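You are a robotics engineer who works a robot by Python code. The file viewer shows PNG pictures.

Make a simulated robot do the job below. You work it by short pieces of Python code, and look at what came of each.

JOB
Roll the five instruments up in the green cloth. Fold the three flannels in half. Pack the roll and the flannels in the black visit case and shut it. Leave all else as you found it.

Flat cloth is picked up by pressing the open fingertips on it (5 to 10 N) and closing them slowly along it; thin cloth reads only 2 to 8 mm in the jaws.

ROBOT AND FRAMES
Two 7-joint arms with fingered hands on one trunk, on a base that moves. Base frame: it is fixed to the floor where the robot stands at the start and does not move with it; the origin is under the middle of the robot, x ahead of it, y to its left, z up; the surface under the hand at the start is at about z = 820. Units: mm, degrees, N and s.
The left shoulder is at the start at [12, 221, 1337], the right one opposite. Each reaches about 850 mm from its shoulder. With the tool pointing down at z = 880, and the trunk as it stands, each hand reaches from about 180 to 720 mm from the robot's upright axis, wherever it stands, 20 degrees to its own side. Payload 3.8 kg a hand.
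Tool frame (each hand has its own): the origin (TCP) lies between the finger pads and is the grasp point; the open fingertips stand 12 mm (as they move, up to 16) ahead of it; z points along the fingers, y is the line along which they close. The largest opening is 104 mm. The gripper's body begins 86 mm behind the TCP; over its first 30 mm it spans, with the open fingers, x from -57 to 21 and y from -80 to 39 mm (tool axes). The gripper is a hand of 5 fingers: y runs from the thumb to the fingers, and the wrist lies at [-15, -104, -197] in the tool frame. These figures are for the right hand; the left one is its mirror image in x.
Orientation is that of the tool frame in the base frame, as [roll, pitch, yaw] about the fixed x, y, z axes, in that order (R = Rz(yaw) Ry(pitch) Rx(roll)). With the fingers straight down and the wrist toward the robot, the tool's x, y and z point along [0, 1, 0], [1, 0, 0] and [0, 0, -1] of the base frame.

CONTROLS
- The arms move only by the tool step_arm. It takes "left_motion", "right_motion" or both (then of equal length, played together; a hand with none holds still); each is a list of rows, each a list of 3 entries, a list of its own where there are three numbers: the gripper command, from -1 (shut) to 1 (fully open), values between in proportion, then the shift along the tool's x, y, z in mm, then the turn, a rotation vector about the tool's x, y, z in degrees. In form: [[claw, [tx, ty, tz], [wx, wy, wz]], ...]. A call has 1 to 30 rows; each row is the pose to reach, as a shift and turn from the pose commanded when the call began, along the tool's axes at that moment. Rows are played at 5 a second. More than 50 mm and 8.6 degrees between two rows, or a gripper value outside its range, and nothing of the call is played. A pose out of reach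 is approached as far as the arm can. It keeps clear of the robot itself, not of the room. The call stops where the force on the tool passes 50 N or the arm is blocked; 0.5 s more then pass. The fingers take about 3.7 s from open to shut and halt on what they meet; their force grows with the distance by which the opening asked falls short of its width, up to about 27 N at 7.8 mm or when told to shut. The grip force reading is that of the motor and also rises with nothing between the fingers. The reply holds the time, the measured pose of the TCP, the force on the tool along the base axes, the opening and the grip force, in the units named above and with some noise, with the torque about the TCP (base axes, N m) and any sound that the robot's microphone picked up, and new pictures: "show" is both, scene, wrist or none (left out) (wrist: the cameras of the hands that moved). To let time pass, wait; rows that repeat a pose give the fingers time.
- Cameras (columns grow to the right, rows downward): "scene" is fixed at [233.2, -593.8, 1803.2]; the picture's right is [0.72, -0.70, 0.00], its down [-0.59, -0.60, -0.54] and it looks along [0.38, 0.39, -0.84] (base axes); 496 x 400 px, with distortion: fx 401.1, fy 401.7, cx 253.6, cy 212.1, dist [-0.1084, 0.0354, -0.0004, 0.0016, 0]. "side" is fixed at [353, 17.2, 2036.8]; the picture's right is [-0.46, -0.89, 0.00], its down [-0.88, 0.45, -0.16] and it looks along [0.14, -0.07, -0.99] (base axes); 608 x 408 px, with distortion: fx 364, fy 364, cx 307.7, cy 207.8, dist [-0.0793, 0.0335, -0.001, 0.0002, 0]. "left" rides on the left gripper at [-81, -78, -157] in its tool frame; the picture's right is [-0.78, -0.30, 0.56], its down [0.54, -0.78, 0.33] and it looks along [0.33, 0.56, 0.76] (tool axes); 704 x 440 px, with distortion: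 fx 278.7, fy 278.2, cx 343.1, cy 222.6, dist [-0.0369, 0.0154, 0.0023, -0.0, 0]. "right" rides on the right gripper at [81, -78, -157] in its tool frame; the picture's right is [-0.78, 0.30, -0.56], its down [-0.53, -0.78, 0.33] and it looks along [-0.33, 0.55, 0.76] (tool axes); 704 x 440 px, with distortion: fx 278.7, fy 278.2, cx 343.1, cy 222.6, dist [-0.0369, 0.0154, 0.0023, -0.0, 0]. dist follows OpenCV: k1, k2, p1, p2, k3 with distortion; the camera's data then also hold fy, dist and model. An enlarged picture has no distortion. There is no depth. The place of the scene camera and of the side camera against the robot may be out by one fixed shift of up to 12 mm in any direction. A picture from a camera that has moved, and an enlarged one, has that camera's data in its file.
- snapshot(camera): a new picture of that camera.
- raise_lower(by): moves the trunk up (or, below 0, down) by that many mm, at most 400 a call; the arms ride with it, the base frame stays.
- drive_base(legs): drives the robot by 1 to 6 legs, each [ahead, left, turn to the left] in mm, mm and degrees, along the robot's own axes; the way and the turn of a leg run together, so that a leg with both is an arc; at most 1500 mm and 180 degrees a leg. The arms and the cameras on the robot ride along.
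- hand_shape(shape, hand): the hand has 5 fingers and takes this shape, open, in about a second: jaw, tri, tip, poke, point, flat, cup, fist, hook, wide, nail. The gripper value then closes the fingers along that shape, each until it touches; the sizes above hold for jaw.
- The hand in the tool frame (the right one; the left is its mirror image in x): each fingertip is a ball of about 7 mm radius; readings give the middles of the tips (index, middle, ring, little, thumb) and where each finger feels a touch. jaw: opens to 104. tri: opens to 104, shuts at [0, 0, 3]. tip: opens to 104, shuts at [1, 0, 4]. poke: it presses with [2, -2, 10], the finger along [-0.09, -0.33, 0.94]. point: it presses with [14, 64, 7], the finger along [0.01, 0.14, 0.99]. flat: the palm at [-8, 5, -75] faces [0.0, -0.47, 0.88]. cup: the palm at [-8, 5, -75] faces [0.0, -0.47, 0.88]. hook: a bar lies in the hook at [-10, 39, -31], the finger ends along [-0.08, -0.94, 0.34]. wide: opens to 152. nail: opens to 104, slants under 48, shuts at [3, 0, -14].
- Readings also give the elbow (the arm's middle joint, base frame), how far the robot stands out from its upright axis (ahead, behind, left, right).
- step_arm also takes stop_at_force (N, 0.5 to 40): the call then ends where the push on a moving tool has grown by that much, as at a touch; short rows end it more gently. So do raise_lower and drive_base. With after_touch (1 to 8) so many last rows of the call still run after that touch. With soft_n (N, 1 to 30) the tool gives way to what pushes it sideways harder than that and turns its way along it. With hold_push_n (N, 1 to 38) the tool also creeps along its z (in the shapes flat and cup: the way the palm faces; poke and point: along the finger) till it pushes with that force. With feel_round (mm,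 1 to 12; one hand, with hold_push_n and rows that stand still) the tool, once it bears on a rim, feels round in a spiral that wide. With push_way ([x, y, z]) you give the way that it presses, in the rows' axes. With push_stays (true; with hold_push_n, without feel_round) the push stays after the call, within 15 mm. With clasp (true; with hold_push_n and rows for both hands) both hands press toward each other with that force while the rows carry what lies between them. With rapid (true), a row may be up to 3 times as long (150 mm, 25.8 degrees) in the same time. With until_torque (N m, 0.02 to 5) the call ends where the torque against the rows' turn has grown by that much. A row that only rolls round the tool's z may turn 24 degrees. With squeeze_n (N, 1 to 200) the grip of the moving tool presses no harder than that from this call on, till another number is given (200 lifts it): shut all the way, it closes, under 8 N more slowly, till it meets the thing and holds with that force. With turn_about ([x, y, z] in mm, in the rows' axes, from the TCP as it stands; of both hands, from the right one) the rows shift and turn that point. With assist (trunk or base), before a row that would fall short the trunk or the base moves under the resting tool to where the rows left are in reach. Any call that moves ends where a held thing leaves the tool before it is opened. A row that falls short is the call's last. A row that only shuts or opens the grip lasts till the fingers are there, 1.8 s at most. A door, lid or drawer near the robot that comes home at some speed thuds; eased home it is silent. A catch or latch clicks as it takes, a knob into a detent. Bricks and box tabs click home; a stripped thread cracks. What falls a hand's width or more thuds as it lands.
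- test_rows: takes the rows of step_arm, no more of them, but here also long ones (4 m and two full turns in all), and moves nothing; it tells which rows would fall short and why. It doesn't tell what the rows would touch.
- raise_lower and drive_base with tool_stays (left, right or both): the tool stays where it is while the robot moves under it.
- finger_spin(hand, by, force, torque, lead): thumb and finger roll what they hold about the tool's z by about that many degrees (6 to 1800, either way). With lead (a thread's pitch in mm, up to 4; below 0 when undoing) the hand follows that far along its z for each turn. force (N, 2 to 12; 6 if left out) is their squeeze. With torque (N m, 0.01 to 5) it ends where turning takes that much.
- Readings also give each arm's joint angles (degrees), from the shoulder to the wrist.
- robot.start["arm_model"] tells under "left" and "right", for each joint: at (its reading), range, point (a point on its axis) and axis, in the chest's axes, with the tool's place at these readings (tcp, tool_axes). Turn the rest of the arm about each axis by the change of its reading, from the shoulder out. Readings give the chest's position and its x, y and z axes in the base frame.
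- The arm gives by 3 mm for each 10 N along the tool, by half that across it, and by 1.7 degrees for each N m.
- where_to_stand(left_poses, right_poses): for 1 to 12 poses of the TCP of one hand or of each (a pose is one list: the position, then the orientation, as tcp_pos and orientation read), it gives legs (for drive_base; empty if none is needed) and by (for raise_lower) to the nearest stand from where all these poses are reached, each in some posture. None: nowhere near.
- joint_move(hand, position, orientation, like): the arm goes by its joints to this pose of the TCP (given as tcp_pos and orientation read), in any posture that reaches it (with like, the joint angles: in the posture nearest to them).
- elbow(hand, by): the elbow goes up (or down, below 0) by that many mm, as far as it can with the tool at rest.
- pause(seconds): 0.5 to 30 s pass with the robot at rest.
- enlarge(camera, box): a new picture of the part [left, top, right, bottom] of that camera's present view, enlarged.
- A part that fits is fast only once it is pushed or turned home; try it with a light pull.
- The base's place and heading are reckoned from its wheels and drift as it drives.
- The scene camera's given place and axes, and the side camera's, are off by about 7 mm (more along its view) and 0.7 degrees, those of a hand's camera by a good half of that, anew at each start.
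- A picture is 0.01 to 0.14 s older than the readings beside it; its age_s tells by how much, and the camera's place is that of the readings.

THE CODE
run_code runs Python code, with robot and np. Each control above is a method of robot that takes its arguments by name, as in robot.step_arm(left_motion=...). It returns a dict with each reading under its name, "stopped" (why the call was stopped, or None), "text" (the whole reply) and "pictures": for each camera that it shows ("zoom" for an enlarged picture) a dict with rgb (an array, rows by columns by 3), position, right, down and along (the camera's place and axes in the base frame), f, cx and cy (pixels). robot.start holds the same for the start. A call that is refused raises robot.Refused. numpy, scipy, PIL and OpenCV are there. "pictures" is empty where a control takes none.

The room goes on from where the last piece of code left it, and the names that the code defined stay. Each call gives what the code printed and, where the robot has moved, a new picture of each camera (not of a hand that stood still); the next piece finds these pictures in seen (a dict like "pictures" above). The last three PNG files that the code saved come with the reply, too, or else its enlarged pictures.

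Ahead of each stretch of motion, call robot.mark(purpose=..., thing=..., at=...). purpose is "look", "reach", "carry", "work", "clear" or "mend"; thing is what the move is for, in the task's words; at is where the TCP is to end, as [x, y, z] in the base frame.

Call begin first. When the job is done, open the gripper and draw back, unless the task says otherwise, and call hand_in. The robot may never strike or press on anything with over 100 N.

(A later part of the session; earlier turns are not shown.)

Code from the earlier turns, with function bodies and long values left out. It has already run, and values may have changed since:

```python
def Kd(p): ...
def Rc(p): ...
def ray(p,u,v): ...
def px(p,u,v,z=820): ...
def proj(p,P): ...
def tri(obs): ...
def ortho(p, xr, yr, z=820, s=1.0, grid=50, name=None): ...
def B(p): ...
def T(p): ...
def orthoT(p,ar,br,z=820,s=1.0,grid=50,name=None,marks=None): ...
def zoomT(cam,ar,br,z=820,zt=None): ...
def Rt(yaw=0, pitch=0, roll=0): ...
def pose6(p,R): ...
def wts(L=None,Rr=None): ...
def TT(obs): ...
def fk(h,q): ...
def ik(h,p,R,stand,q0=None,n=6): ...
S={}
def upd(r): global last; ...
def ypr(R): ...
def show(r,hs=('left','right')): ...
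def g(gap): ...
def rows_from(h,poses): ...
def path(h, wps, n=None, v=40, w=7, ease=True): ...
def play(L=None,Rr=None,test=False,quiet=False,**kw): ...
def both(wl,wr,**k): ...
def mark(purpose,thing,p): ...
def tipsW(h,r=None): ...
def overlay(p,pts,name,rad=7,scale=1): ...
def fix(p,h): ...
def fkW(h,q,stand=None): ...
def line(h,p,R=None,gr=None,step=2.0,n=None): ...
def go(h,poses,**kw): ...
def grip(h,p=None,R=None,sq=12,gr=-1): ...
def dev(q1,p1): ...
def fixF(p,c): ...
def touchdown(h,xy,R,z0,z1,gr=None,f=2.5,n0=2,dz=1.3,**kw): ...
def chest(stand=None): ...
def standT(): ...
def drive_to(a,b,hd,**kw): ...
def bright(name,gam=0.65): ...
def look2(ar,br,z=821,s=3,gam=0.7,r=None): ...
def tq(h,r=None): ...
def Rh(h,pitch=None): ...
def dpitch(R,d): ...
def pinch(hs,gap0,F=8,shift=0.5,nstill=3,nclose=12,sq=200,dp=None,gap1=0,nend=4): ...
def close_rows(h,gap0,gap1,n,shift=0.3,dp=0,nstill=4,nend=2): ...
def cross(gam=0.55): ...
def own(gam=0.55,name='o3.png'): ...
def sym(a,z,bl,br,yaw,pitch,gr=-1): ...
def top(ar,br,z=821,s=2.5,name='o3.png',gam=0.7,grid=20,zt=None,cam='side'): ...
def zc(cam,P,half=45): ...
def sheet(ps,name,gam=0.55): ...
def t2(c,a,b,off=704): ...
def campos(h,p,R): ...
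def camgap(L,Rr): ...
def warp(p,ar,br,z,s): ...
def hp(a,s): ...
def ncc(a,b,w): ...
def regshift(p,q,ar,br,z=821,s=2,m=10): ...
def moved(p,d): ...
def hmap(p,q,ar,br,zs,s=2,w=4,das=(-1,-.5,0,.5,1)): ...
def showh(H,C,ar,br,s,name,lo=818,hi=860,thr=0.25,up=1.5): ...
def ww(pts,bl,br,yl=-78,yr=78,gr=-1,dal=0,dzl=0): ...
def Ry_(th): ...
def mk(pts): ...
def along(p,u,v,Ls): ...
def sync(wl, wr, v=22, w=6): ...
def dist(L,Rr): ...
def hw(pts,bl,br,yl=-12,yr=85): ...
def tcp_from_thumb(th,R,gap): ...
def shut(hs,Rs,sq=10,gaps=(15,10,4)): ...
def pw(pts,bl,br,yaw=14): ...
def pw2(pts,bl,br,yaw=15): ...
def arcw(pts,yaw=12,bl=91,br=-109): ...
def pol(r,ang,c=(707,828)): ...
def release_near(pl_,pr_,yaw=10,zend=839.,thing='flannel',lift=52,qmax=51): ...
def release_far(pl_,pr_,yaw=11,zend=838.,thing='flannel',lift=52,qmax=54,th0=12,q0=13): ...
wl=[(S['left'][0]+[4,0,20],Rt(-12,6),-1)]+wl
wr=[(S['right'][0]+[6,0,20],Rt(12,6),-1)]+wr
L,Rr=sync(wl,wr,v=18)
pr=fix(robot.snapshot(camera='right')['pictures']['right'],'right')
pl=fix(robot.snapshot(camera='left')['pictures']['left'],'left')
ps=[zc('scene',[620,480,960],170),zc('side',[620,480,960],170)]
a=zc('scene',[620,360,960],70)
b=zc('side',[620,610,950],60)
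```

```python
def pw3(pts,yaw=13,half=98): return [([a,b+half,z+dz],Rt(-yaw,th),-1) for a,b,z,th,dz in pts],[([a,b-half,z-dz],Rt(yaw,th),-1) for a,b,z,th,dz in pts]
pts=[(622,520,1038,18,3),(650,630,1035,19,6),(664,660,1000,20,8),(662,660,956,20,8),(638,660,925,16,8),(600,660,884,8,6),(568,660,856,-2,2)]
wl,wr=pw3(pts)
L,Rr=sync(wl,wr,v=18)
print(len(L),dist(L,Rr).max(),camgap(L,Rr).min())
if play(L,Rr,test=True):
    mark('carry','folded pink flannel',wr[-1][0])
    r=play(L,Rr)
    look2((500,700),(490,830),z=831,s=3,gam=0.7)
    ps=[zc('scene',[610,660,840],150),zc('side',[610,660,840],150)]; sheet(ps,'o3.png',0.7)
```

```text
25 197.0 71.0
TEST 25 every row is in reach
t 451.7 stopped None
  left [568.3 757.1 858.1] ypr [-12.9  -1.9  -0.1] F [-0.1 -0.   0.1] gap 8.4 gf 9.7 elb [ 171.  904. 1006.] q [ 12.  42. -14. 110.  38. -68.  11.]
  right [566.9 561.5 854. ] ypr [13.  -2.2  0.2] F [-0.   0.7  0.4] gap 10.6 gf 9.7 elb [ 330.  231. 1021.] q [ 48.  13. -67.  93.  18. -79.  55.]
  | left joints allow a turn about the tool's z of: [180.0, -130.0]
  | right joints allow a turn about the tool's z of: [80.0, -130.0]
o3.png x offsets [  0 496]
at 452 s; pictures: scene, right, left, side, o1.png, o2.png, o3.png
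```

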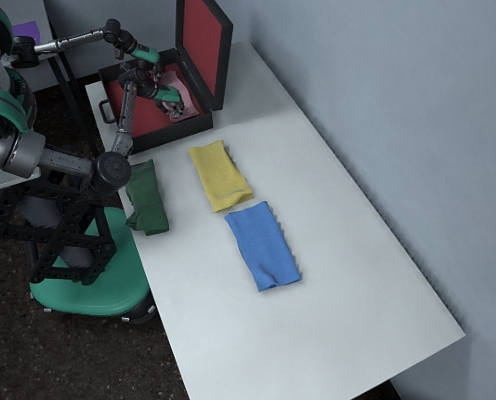

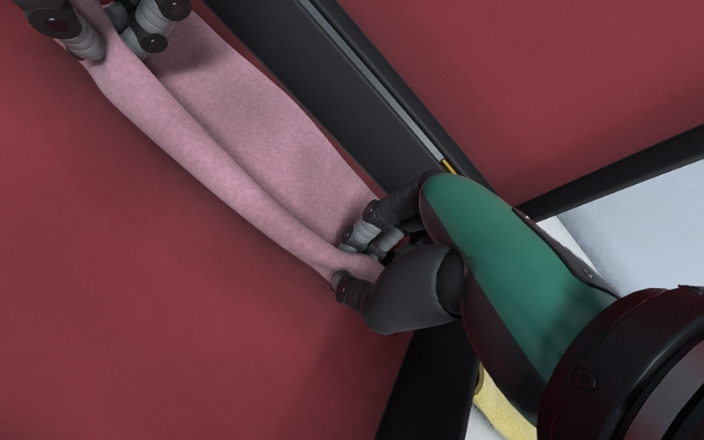

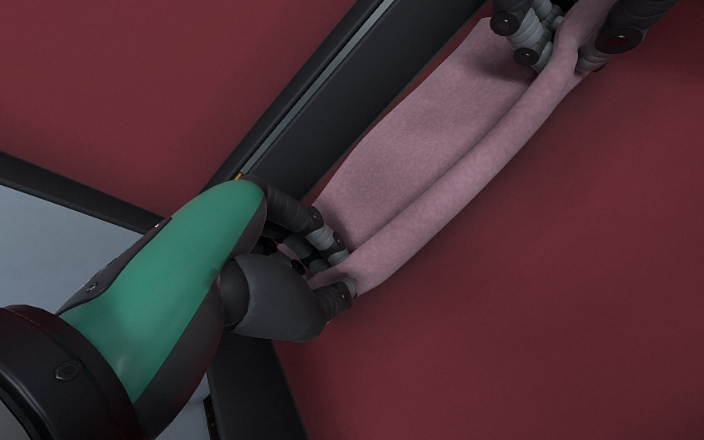

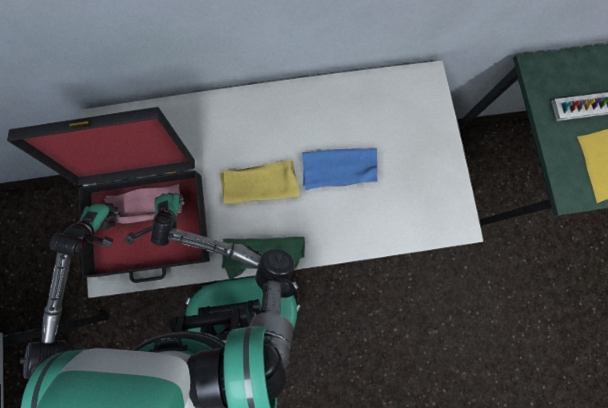

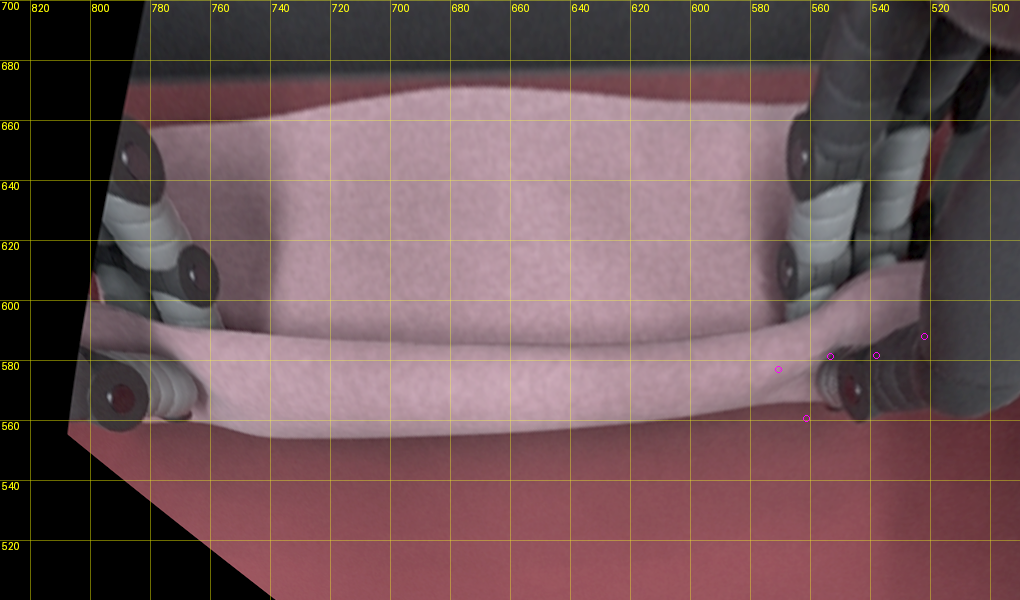

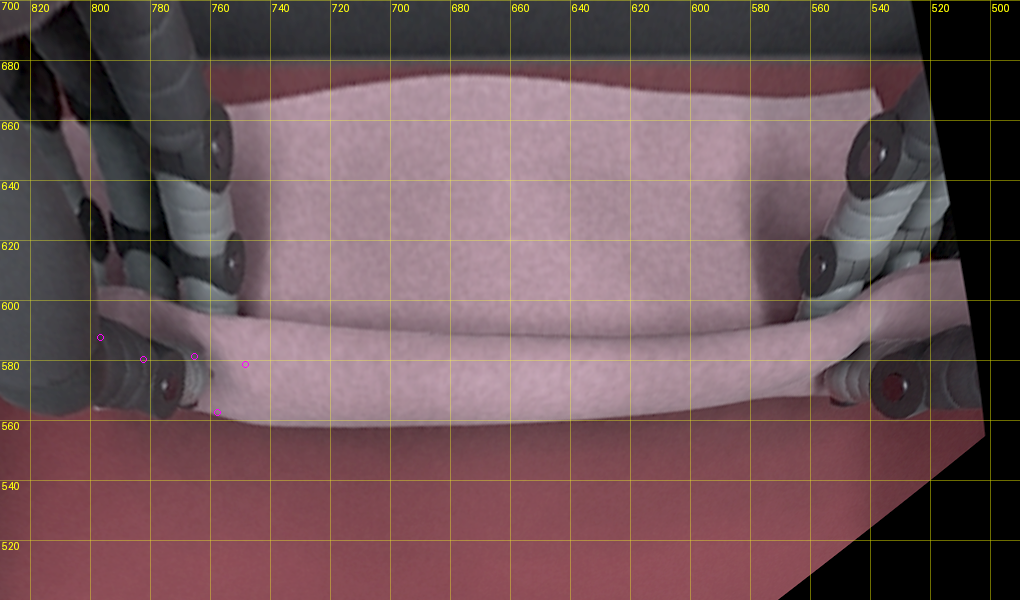

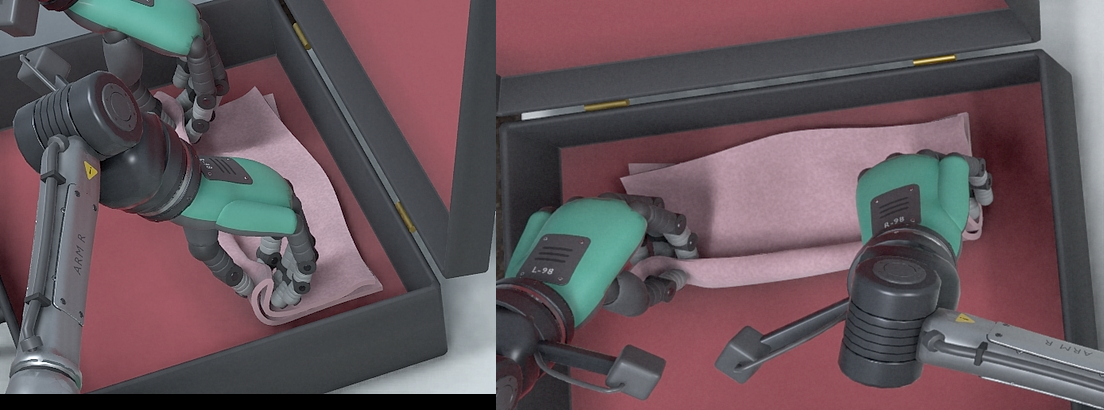

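```python
def lay_fold_near(a,b,z,half=98,yaw=13,thing='',lift=85,sweep=20):
    def P(a_,z_,th,q): return ([a_,b+half,z_],Rt(-yaw,th),-1 if q is None else g(q)),([a_,b-half,z_],Rt(yaw,th),-1 if q is None else g(q))
    l,r_=P(a,z+3,10,None)
    L=line('left',*l,n=4); Rr=line('right',*r_,n=4)
    mark('carry',thing,r_[0]); play(L,Rr,quiet=True)
    seq=[P(a-(q-12)/2,z+3-3*k/6,10-4*k/6,q) for k,q in enumerate(np.linspace(17,54,7))]
    a1=a-21
    seq+=[P(a1-sweep*f,z,5,54) for f in (0.2,0.45,0.7,0.9,1)]
    seq+=[P(a1-sweep+10*f,z+lift*f,5,54) for f in (0.04,0.15,0.35,0.6,0.85,1)]
    L=[x[0] for x in seq]; Rr=[x[1] for x in seq]
    print(camgap(L,Rr).min()); mark('clear',thing,Rr[-1][0])
    return play(L,Rr)
r=lay_fold_near(560,660,846,thing='folded pink flannel')
look2((500,700),(490,830),z=833,s=3,gam=0.7)
ps=[zc('scene',[610,660,840],150),zc('side',[610,660,840],150)]; sheet(ps,'o3.png',0.7)
```

```text
79.0
t 456.9 stopped None
  left [529.3 757.7 930.9] ypr [-12.9   5.4  -0.2] F [-0.4  0.3  0.1] gap 53.3 gf 0.1 elb [ 125.  935. 1030.] q [ -1.  50.  -0. 128.  41. -68.  17.]
  right [528.9 562.1 931.9] ypr [13.4  5.5  0. ] F [-0.   0.3  0.2] gap 52.8 gf 0.1 elb [ 329.  214. 1025.] q [ 49.  17. -66. 112.  13. -89.  59.]
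  | left joints allow a turn about the tool's z of: [200.0, -100.0]
  | right joints allow a turn about the tool's z of: [40.0, -220.0]
o3.png x offsets [  0 496]
at 457 s; pictures: scene, right, left, side, o1.png, o2.png, o3.png
```

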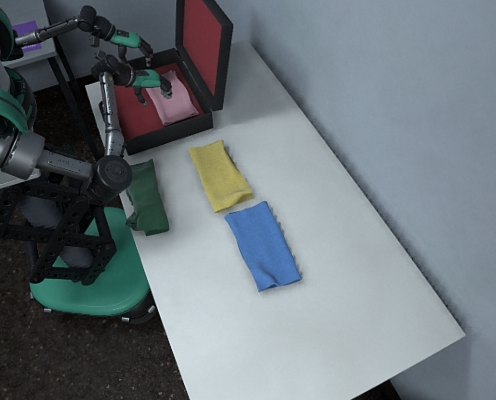

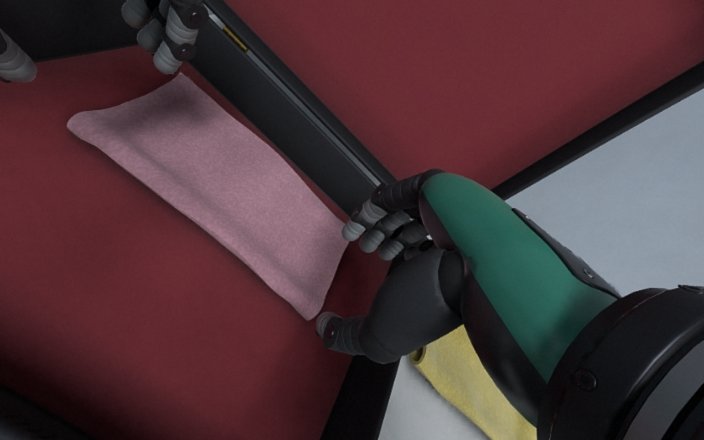

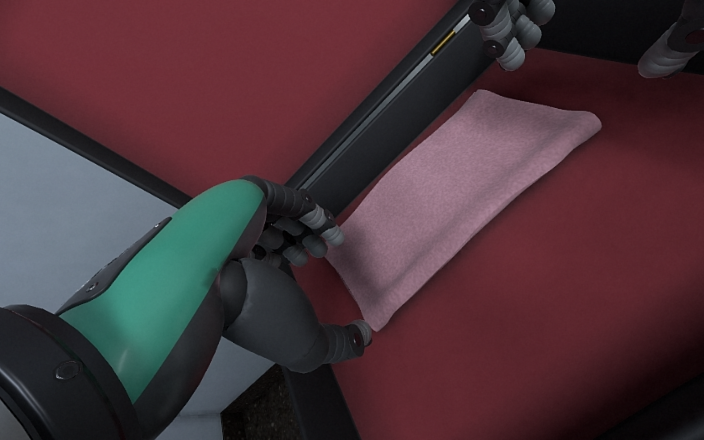

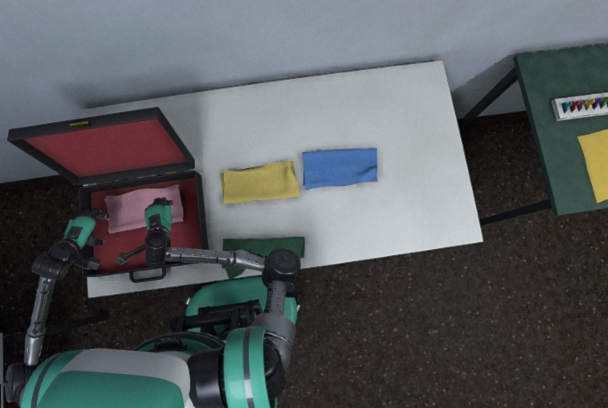

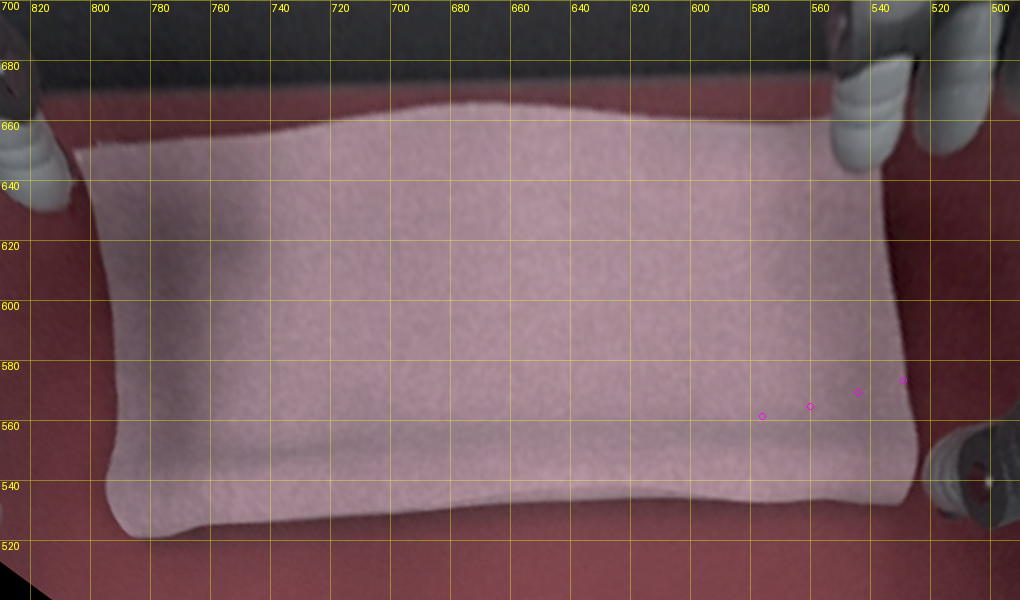

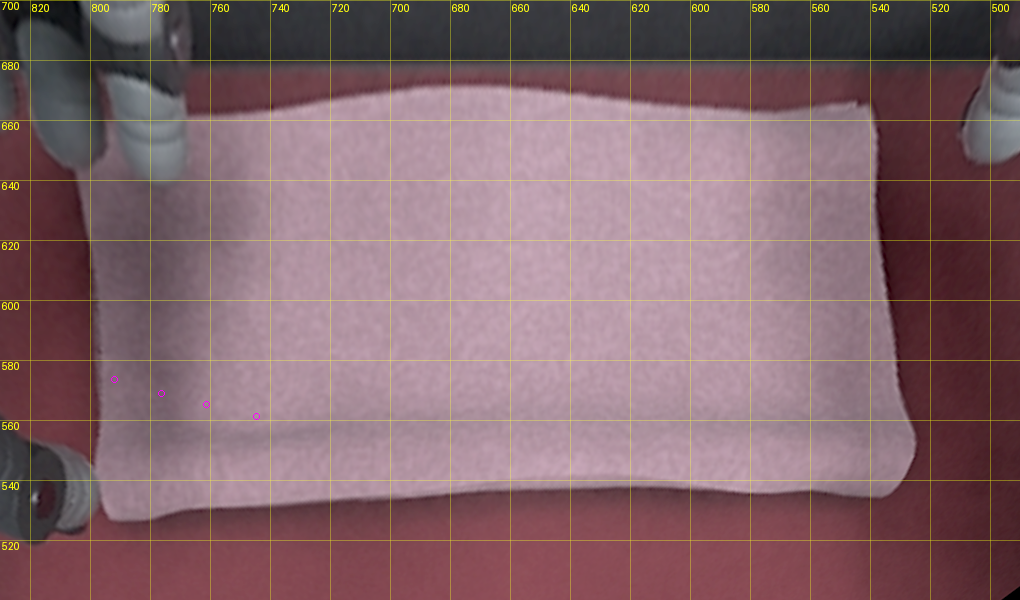

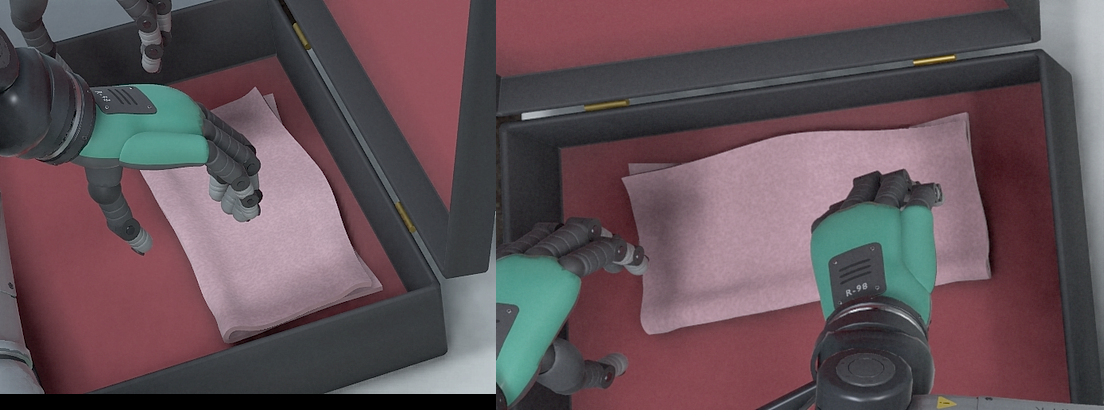

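```python
RL=Rt(-11,5); RR=Rt(13,5)
wl=[([565,560,945],RL,g(48)),([595,385,925],RL,g(44)),([598,356,878],RL,g(44))]
wr=[([562,364,945],RR,g(48)),([588,190,925],RR,g(44)),([591,161,878],RR,g(44))]
L,Rr=sync(wl,wr,v=30)
print(len(L),camgap(L,Rr).min())
if play(L,Rr,test=True):
    mark('reach','folded yellow flannel',wr[-1][0])
    r=play(L,Rr)
    look2((530,720),(100,420),z=828,s=3,gam=0.8)
```

```text
18 75.0
TEST 18 every row is in reach
t 461.1 stopped None
  left [595.5 356.3 874.6] ypr [-11.2   5.    0.4] F [-0.5  0.   0.2] gap 44.2 gf 0.1 elb [ 326.  681. 1019.] q [ 48.  -1. -64.  81.   5. -77.  54.]
  right [588.8 160.9 876.5] ypr [12.8  4.7  0.3] F [-0.   0.4  0.6] gap 44.7 gf 0.1 elb [ 181.   -6. 1145.] q [ 30.  75. -45. 107.  55. -38.  25.]
  | left joints allow a turn about the tool's z of: [110.0, -40.0]
  | right joints allow a turn about the tool's z of: [160.0, -170.0]
at 461 s; pictures: scene, right, left, side, o1.png, o2.png
```

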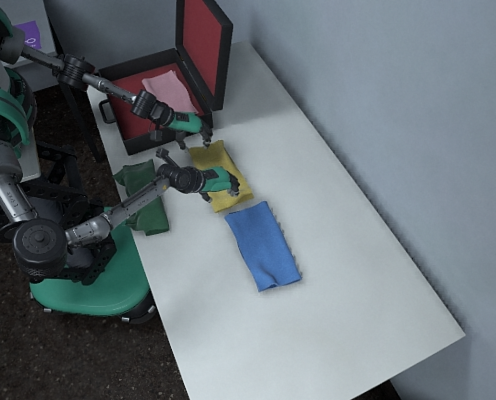

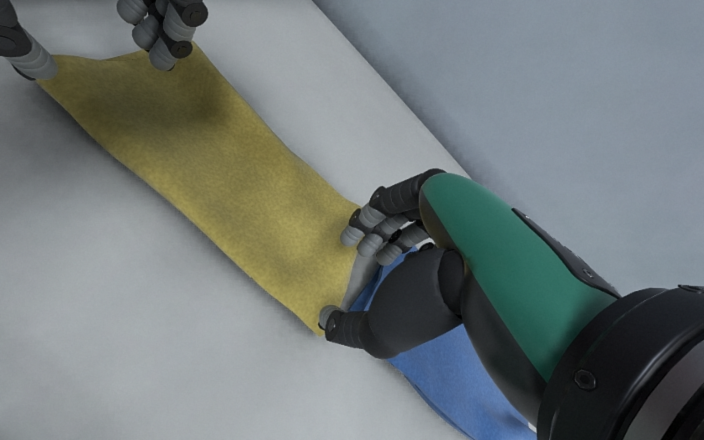

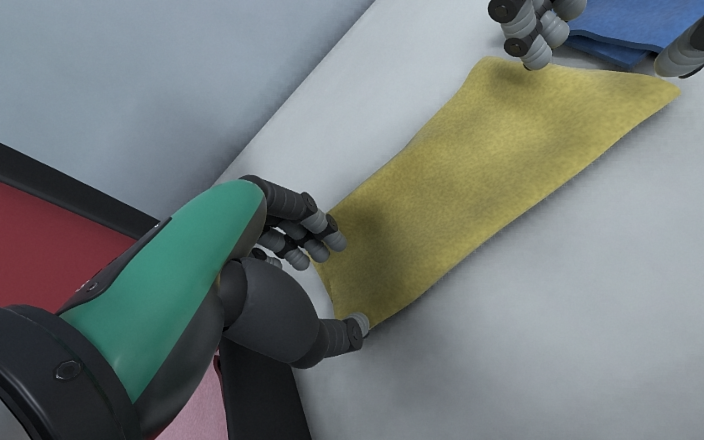

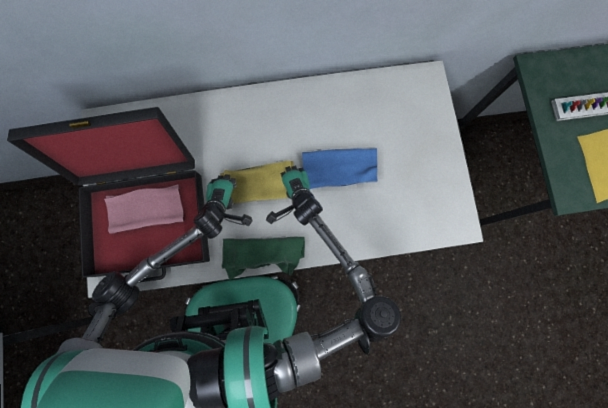

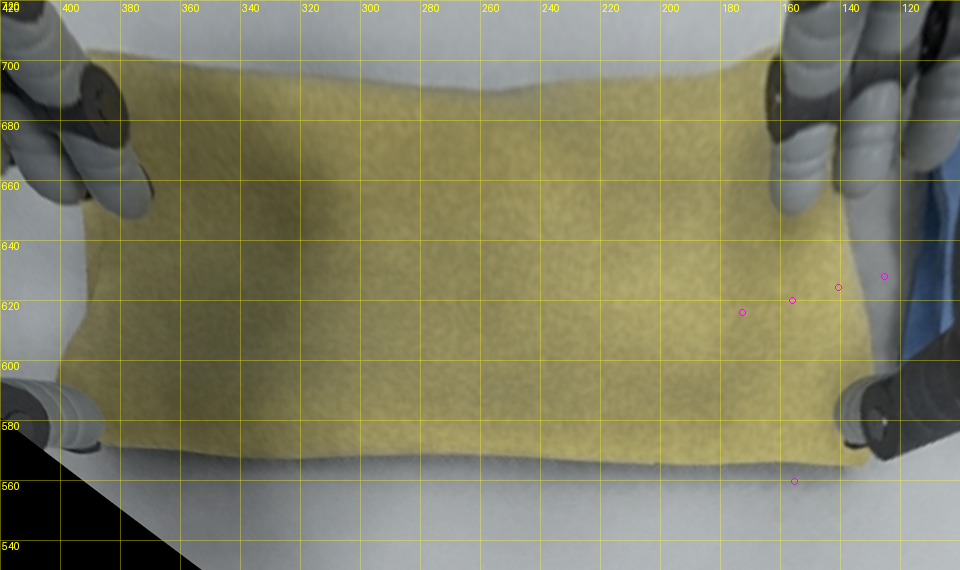

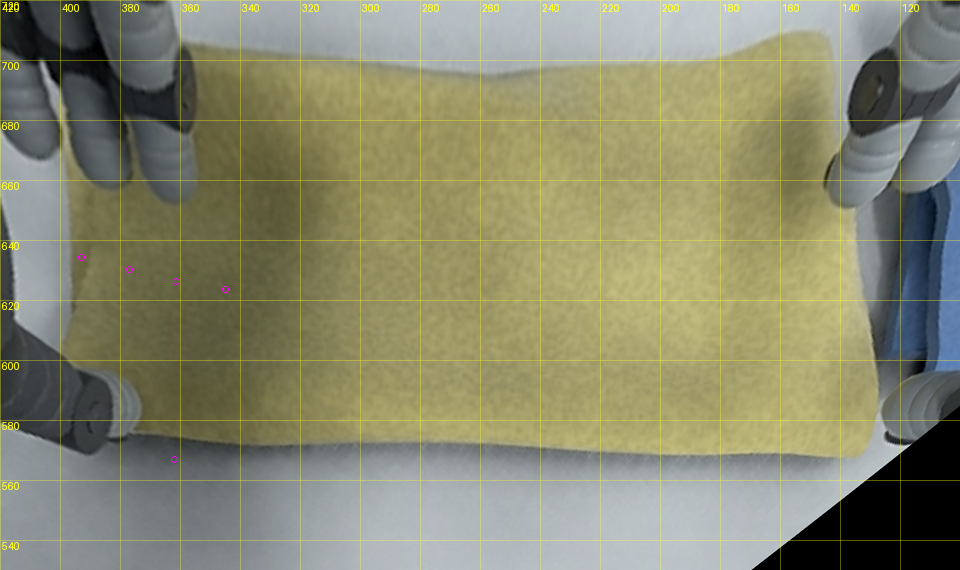

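```python
RL=Rt(-11,5); RR=Rt(14,5)
pL=np.array([593.5,359,834.]); pR=np.array([586,163,834.])
t0={h:tq(h) for h in S}
L,Rr=sync([(pL+[0,0,16],RL,g(44)),(pL,RL,g(44))],[(pR+[0,0,16],RR,g(44)),(pR,RR,g(44))],v=12)
print(camgap(L,Rr).min())
mark('reach','folded yellow flannel',pR)
r=play(L,Rr,quiet=True)
r=play([(S['left'][0],RL,g(44))]*5,[(S['right'][0],RR,g(44))]*5,hold_push_n=6.5)
d={h:tq(h)-t0[h] for h in S}; print(d)
if all(abs(d[h][0])<0.17 for h in S):
    L=close_rows('left',44,24,8,shift=0.4,dp=0.3,nstill=0,nend=1); Rr=close_rows('right',44,24,8,shift=0.4,dp=0.3,nstill=0,nend=1)
    r=play(L,Rr,hold_push_n=6.5,squeeze_n=10)
own(0.8)
```

```text
75.0
t 463.9 stopped None
  left [593.4 358.5 833. ] ypr [-10.8   5.1  -0.1] F [-0.4  0.9  6.2] gap 44.2 gf 0.1 elb [ 314.  682. 1008.] q [ 45.  -1. -65.  77.   2. -71.  56.]
  right [586.4 162.7 832.9] ypr [13.8  5.2 -0.1] F [-0.5 -0.1  6.8] gap 44.7 gf 0.0 elb [ 184.   -0. 1125.] q [ 27.  71. -47. 103.  51. -33.  24.]
  | left_touch: [-, -, -, -, [-3.9, -34.4, 12.0]]
  | right_touch: [-, -, -, -, [4.0, -33.2, 12.4]]
  | left joints allow a turn about the tool's z of: [110.0, -40.0]
  | right joints allow a turn about the tool's z of: [120.0, -10.0]
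{'left': array([ 0.052, -0.034,  0.038]), 'right': array([ 0.069, -0.028,  0.027])}
t 466.2 stopped None
  left [602.5 357.1 832.8] ypr [-10.8   5.6  -0.2] F [0.7 0.2 7. ] gap 19.7 gf 1.6 elb [ 317.  678. 1011.] q [ 45.  -2. -65.  75.   2. -69.  56.]
  right [594.2 165.4 832.4] ypr [14.4  5.6 -0.1] F [-0.   0.9  6.7] gap 21.3 gf 0.7 elb [ 188.    4. 1120.] q [ 28.  70. -47. 101.  52. -33.  22.]
  | left joints allow a turn about the tool's z of: [100.0, -30.0]
  | right joints allow a turn about the tool's z of: [120.0, -10.0]
at 466 s; pictures: scene, right, left, side, o3.png
```

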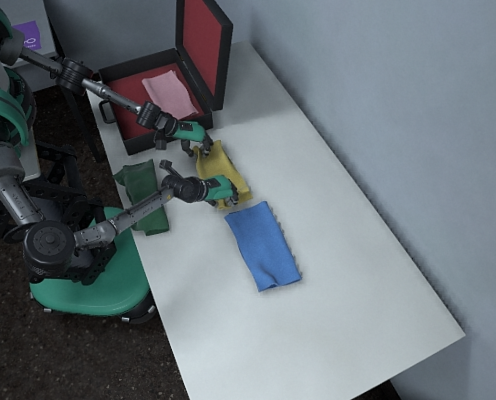

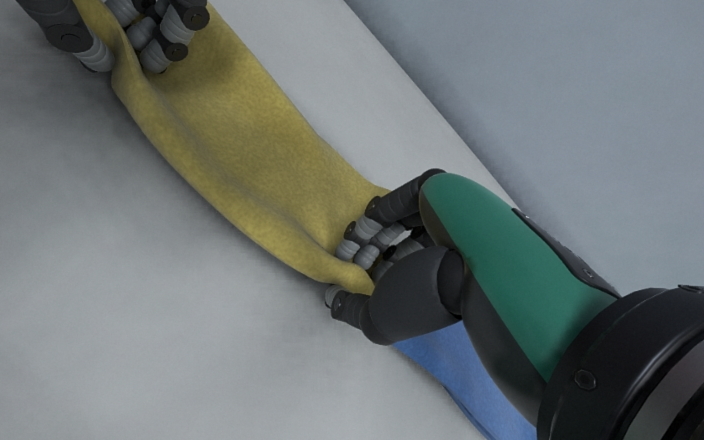

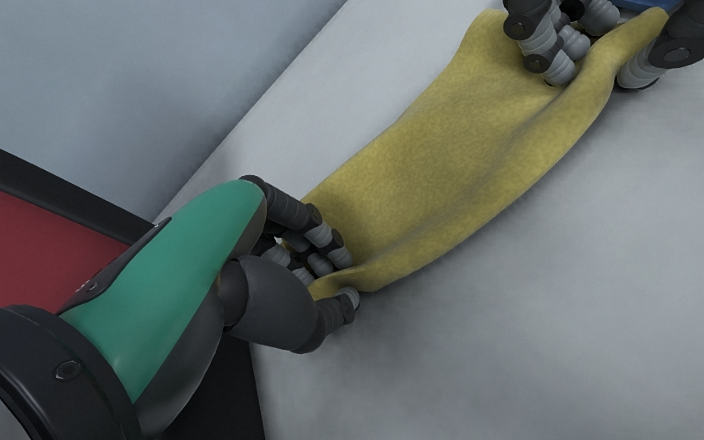

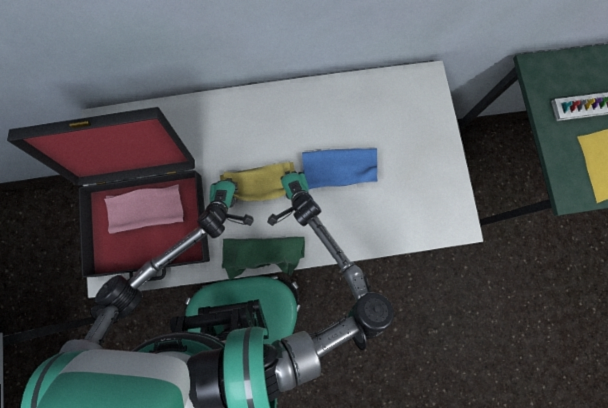

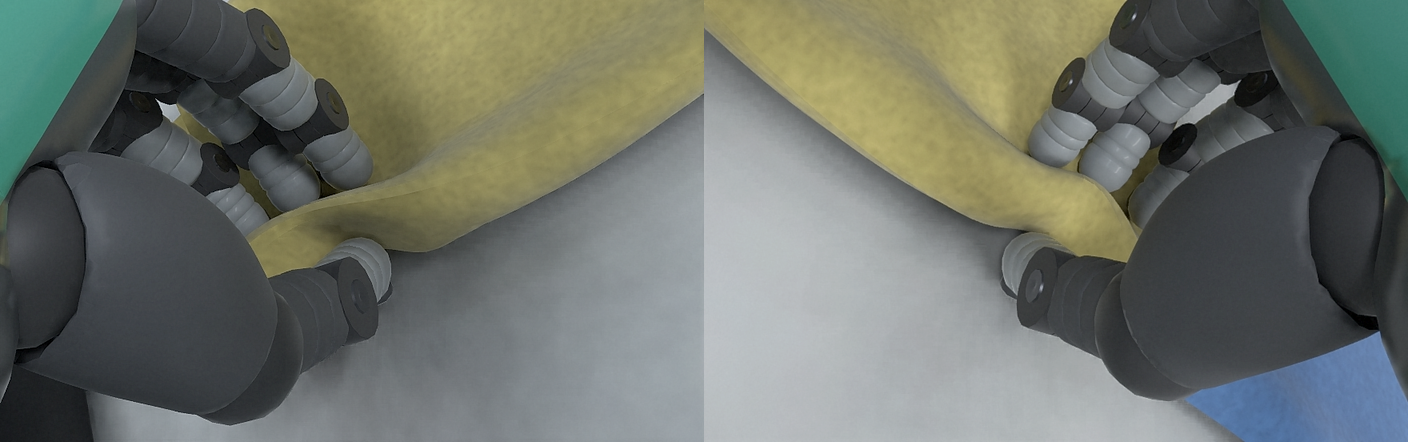

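```python
shut(['left','right'],{'left':Rt(-11,5),'right':Rt(14,5)},gaps=(18,13,8))
wl,wr=pw3([(615,262,905,9,0),(625,275,1000,16,0),(630,330,1038,18,0)],half=96)
wl=[(S['left'][0]+[3,0,20],Rt(-11,6),-1)]+wl; wr=[(S['right'][0]+[6,0,20],Rt(14,6),-1)]+wr
L,Rr=sync(wl,wr,v=18)
print(dist(L,Rr).max(),camgap(L,Rr).min())
if play(L,Rr,test=True):
    mark('carry','folded yellow flannel',wr[-1][0])
    r=play(L,Rr)
    ps=[zc('scene',[630,250,980],110),zc('side',[630,330,980],150)]; sheet(ps,'o3.png',0.8)
```

```text
left gap 14.4 10.8 [[-5.9, 11.9, 3.3], [10.2, 13.4, 3.1], [27.3, 10.1, -0.5], [42.7, 10.6, -13.8], [-0.1, -8.3, 1.1]]
right gap 15.1 10.4 [[6.0, 14.9, 4.8], [-11.2, 14.9, 2.7], [-27.1, 10.5, 0.6], [-42.9, 12.2, -11.3], [1.4, -9.0, 0.5]]
192.0 73.0
TEST 16 every row is in reach
t 471.6 stopped None
  left [ 631.6  425.9 1034.3] ypr [-13.3  17.6   0.3] F [-0.6 -0.1 -0.1] gap 11.6 gf 9.8 elb [ 353.  748. 1053.] q [ 56.  11. -55. 102.  11. -83.  48.]
  right [ 632.2  233.  1035.1] ypr [12.6 17.5  0.3] F [0.1 0.3 0.3] gap 15.1 gf 10.3 elb [ 210.    2. 1144.] q [ 41.  70. -36. 118.  50. -51.  34.]
  | left joints allow a turn about the tool's z of: [160.0, -60.0]
  | right joints allow a turn about the tool's z of: [140.0, -190.0]
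o3.png x offsets [  0 496]
at 472 s; pictures: scene, right, left, side, o3.png
```

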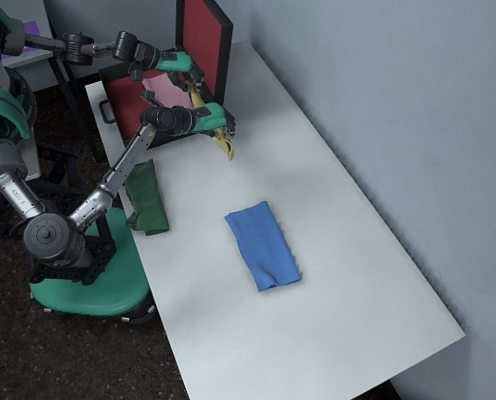

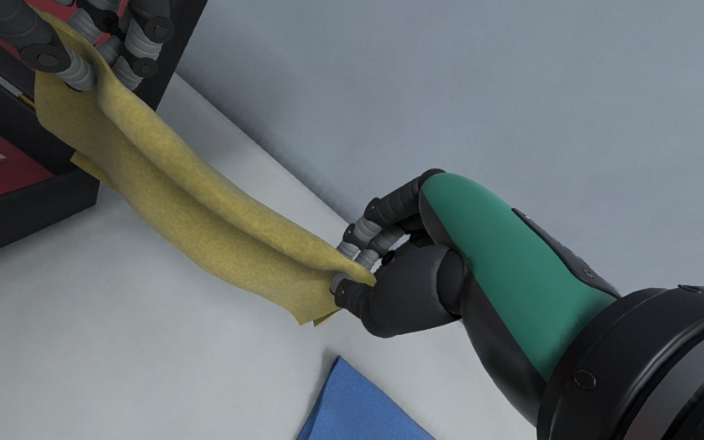

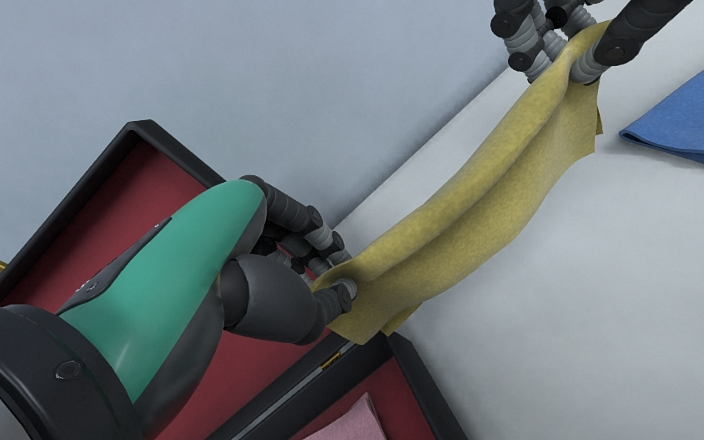

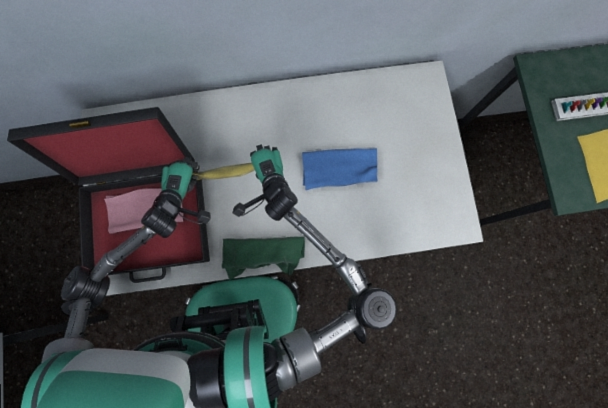

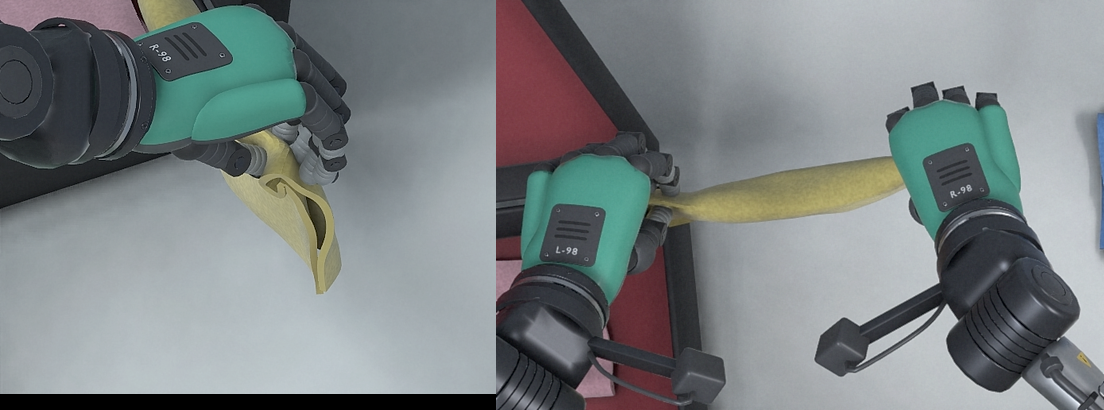

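```python
pr=fix(seen['right'],'right'); pl=fix(seen['left'],'left')
print('right near',TT([(pr,300,324),(pl,595,151)]),TT([(pr,300,324),(ps[0],320,280)]),'right far',TT([(pr,315,325),(pl,603,133)]),TT([(pr,315,325),(ps[0],320,293)]))
print('left near',TT([(pr,38,120),(pl,360,343)]),'left far',TT([(pr,71,161),(pl,388,335)]))
a=zc('scene',[635,215,970],55); b=zc('right',[635,215,970],60); sheet([a,b],'o3.png',0.8)
```

```text
right near (array([653., 208., 929.]), [1.1, 1.3]) (array([651., 211., 938.]), [4.7, 7.3]) right far (array([655., 198., 940.]), [0.6, 0.7]) (array([650., 200., 945.]), [0.6, 0.9])
left near (array([634., 468., 956.]), [4.5, 3.6]) left far (array([647., 454., 919.]), [3.7, 3.1])
o3.png x offsets [  0 496]
at 472 s; pictures: o3.png
```

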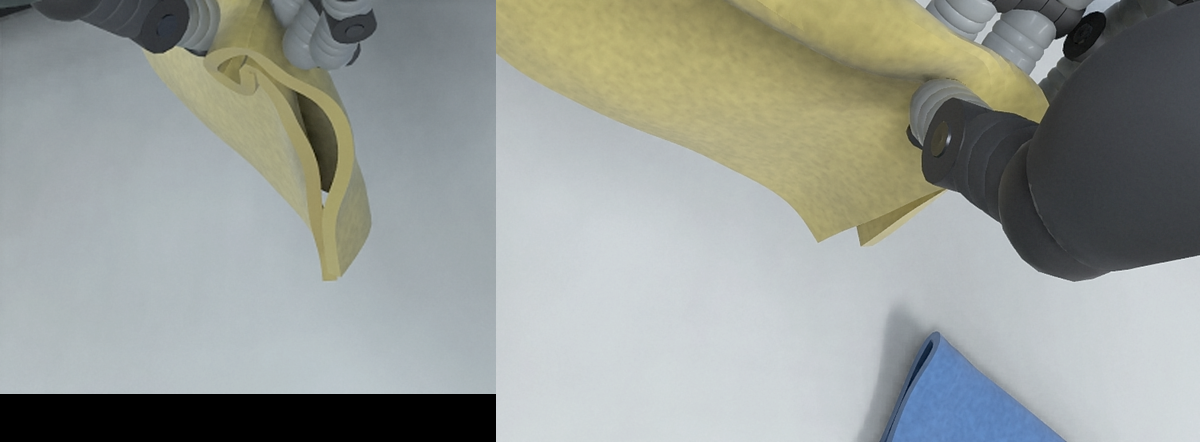

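```python
def pw4(pts,yaw=14,half=96): return [([a,b+half,z+dz],Rt(-yaw,th,-ro),-1) for a,b,z,th,ro,dz in pts],[([a,b-half,z-dz],Rt(yaw,th,ro),-1) for a,b,z,th,ro,dz in pts]
pts=[(640,520,1036,18,0,0),(650,640,1015,18,0,0),(654,662,975,18,0,2),(651,662,936,16,0,3),(629,662,908,8,2,3),(600,662,882,-5,4,2),(581,662,867,-14,6,0)]
wl,wr=pw4(pts)
L,Rr=sync(wl,wr,v=20)
print(len(L),dist(L,Rr).max(),camgap(L,Rr).min())
if camgap(L,Rr).min()>62 and play(L,Rr,test=True):
    mark('carry','folded yellow flannel',wr[-1][0])
    r=play(L,Rr)
    look2((500,700),(490,830),z=841,s=3,gam=0.7)
    ps=[zc('scene',[610,660,840],150),zc('side',[610,660,840],150)]; sheet(ps,'o3.png',0.7)
```

```text
29 193.0 85.0
TEST 29 every row is in reach
t 478.4 stopped None
  left [580.5 756.8 866.1] ypr [-14.1 -14.   -6. ] F [ 0.  -0.1  0.1] gap 8.3 gf 9.9 elb [ 234.  935. 1073.] q [ 36.  53. -38.  98.  59. -70.  16.]
  right [579.5 565.7 865. ] ypr [ 14.3 -14.2   5.8] F [-0.2  0.5  0.9] gap 14.7 gf 9.9 elb [ 347.  253. 1037.] q [ 52.   9. -60.  82.  33. -81.  46.]
  | left joints allow a turn about the tool's z of: [100.0, -160.0]
  | right joints allow a turn about the tool's z of: [70.0, -90.0]
o3.png x offsets [  0 496]
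at 478 s; pictures: scene, right, left, side, o1.png, o2.png, o3.png
```

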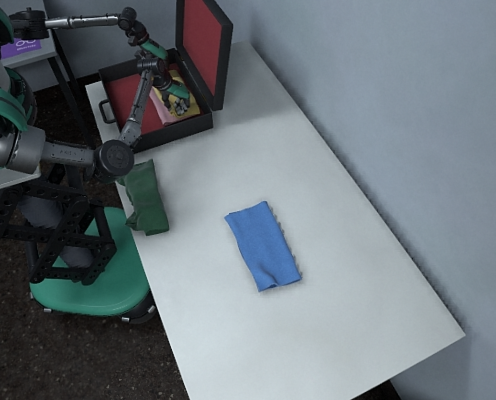

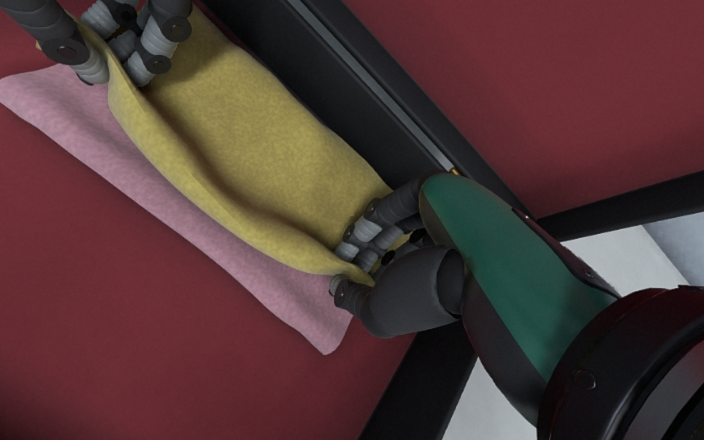

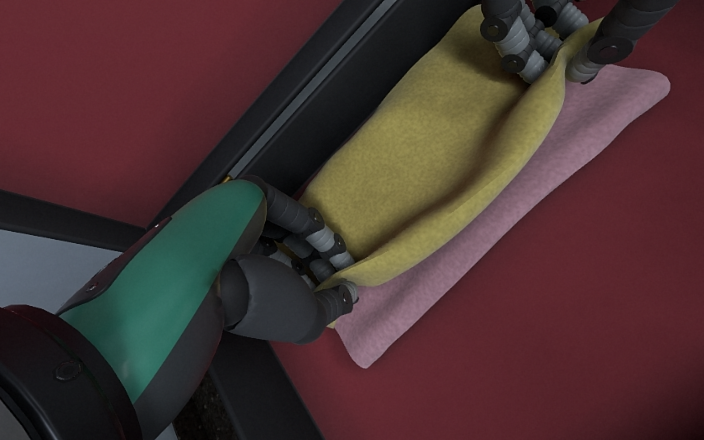

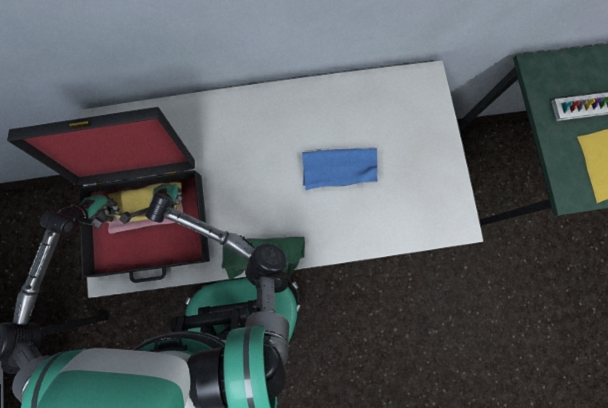

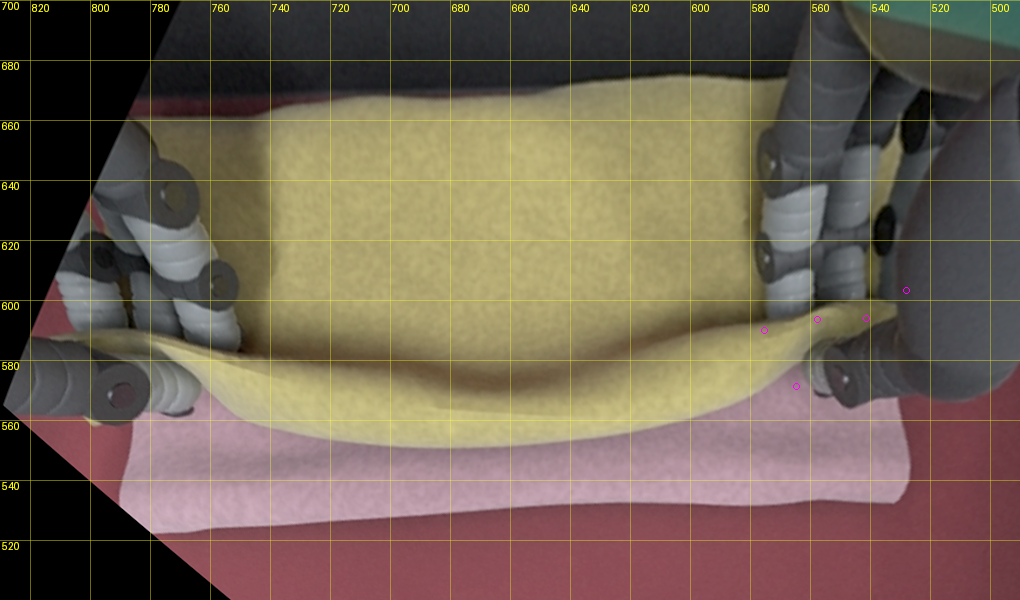

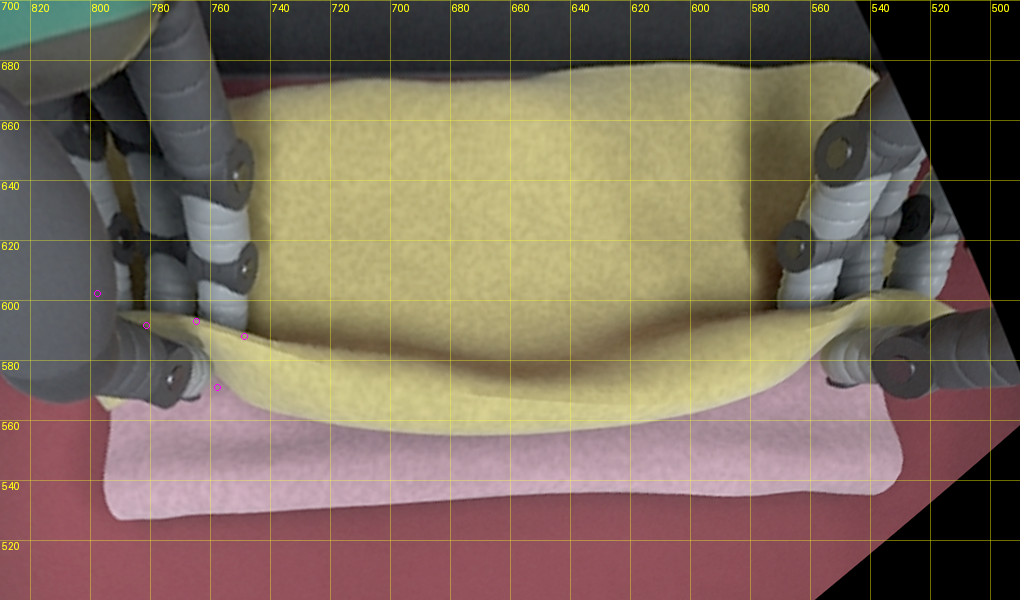

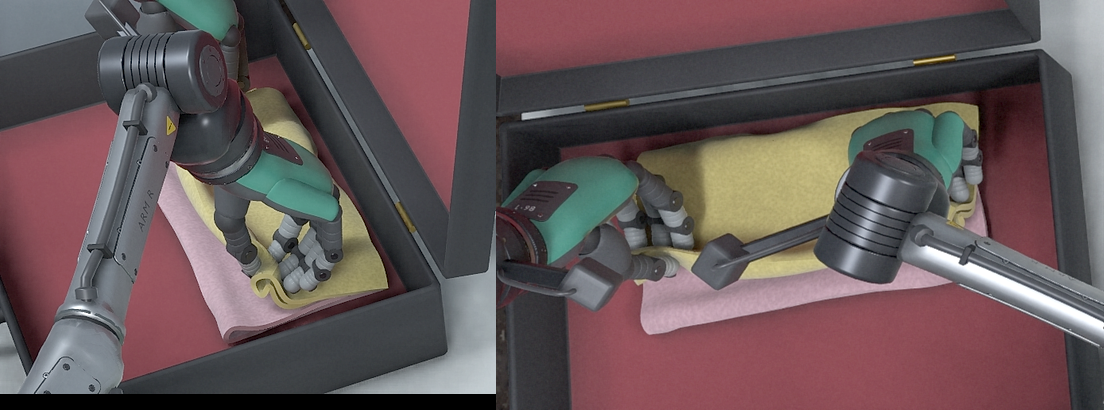

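```python
def lay_fold_near2(a,b,z,half=96,yaw=14,thing='',lift=80,sweep=20,qm=46):
    def P(a_,z_,th,ro,q): return ([a_,b+half,z_],Rt(-yaw,th,-ro),-1 if q is None else g(q)),([a_,b-half,z_],Rt(yaw,th,ro),-1 if q is None else g(q))
    l,r_=P(a,z+2,-4,3,None)
    L=line('left',*l,n=4); Rr=line('right',*r_,n=4)
    mark('carry',thing,r_[0]); play(L,Rr,quiet=True)
    seq=[P(a-(q-13)/2,z+2-2*k/5,-4+4*k/5,3-k/5,q) for k,q in enumerate(np.linspace(19,qm,6))]
    a1=a-(qm-13)/2
    seq+=[P(a1-sweep*f,z,0,2,qm) for f in (0.2,0.45,0.7,0.9,1)]
    seq+=[P(a1-sweep+10*f,z+lift*f,0,2,qm) for f in (0.04,0.15,0.35,0.6,0.85,1)]
    L=[x[0] for x in seq]; Rr=[x[1] for x in seq]
    print(camgap(L,Rr).min()); mark('clear',thing,Rr[-1][0])
    return play(L,Rr)
r=lay_fold_near2(574,662,857,thing='folded yellow flannel')
look2((500,700),(490,830),z=843,s=3,gam=0.7)
ps=[zc('scene',[610,660,840],150),zc('side',[610,660,840],150)]; sheet(ps,'o3.png',0.7)
```

```text
83.0
t 483.6 stopped None
  left [547.3 757.7 937.2] ypr [-14.2  -0.   -2.2] F [-0.3  0.1 -0.1] gap 43.0 gf 0.0 elb [ 175.  984. 1131.] q [ 26.  72. -30. 120.  57. -58.  28.]
  right [546.3 566.2 936.7] ypr [13.8 -0.   2.1] F [-0.4  0.6  0.5] gap 43.1 gf 0.0 elb [ 340.  226. 1033.] q [ 51.  14. -62. 105.  21. -89.  55.]
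  | left joints allow a turn about the tool's z of: [190.0, -140.0]
  | right joints allow a turn about the tool's z of: [130.0, -170.0]
o3.png x offsets [  0 496]
at 484 s; pictures: scene, right, left, side, o1.png, o2.png, o3.png
```

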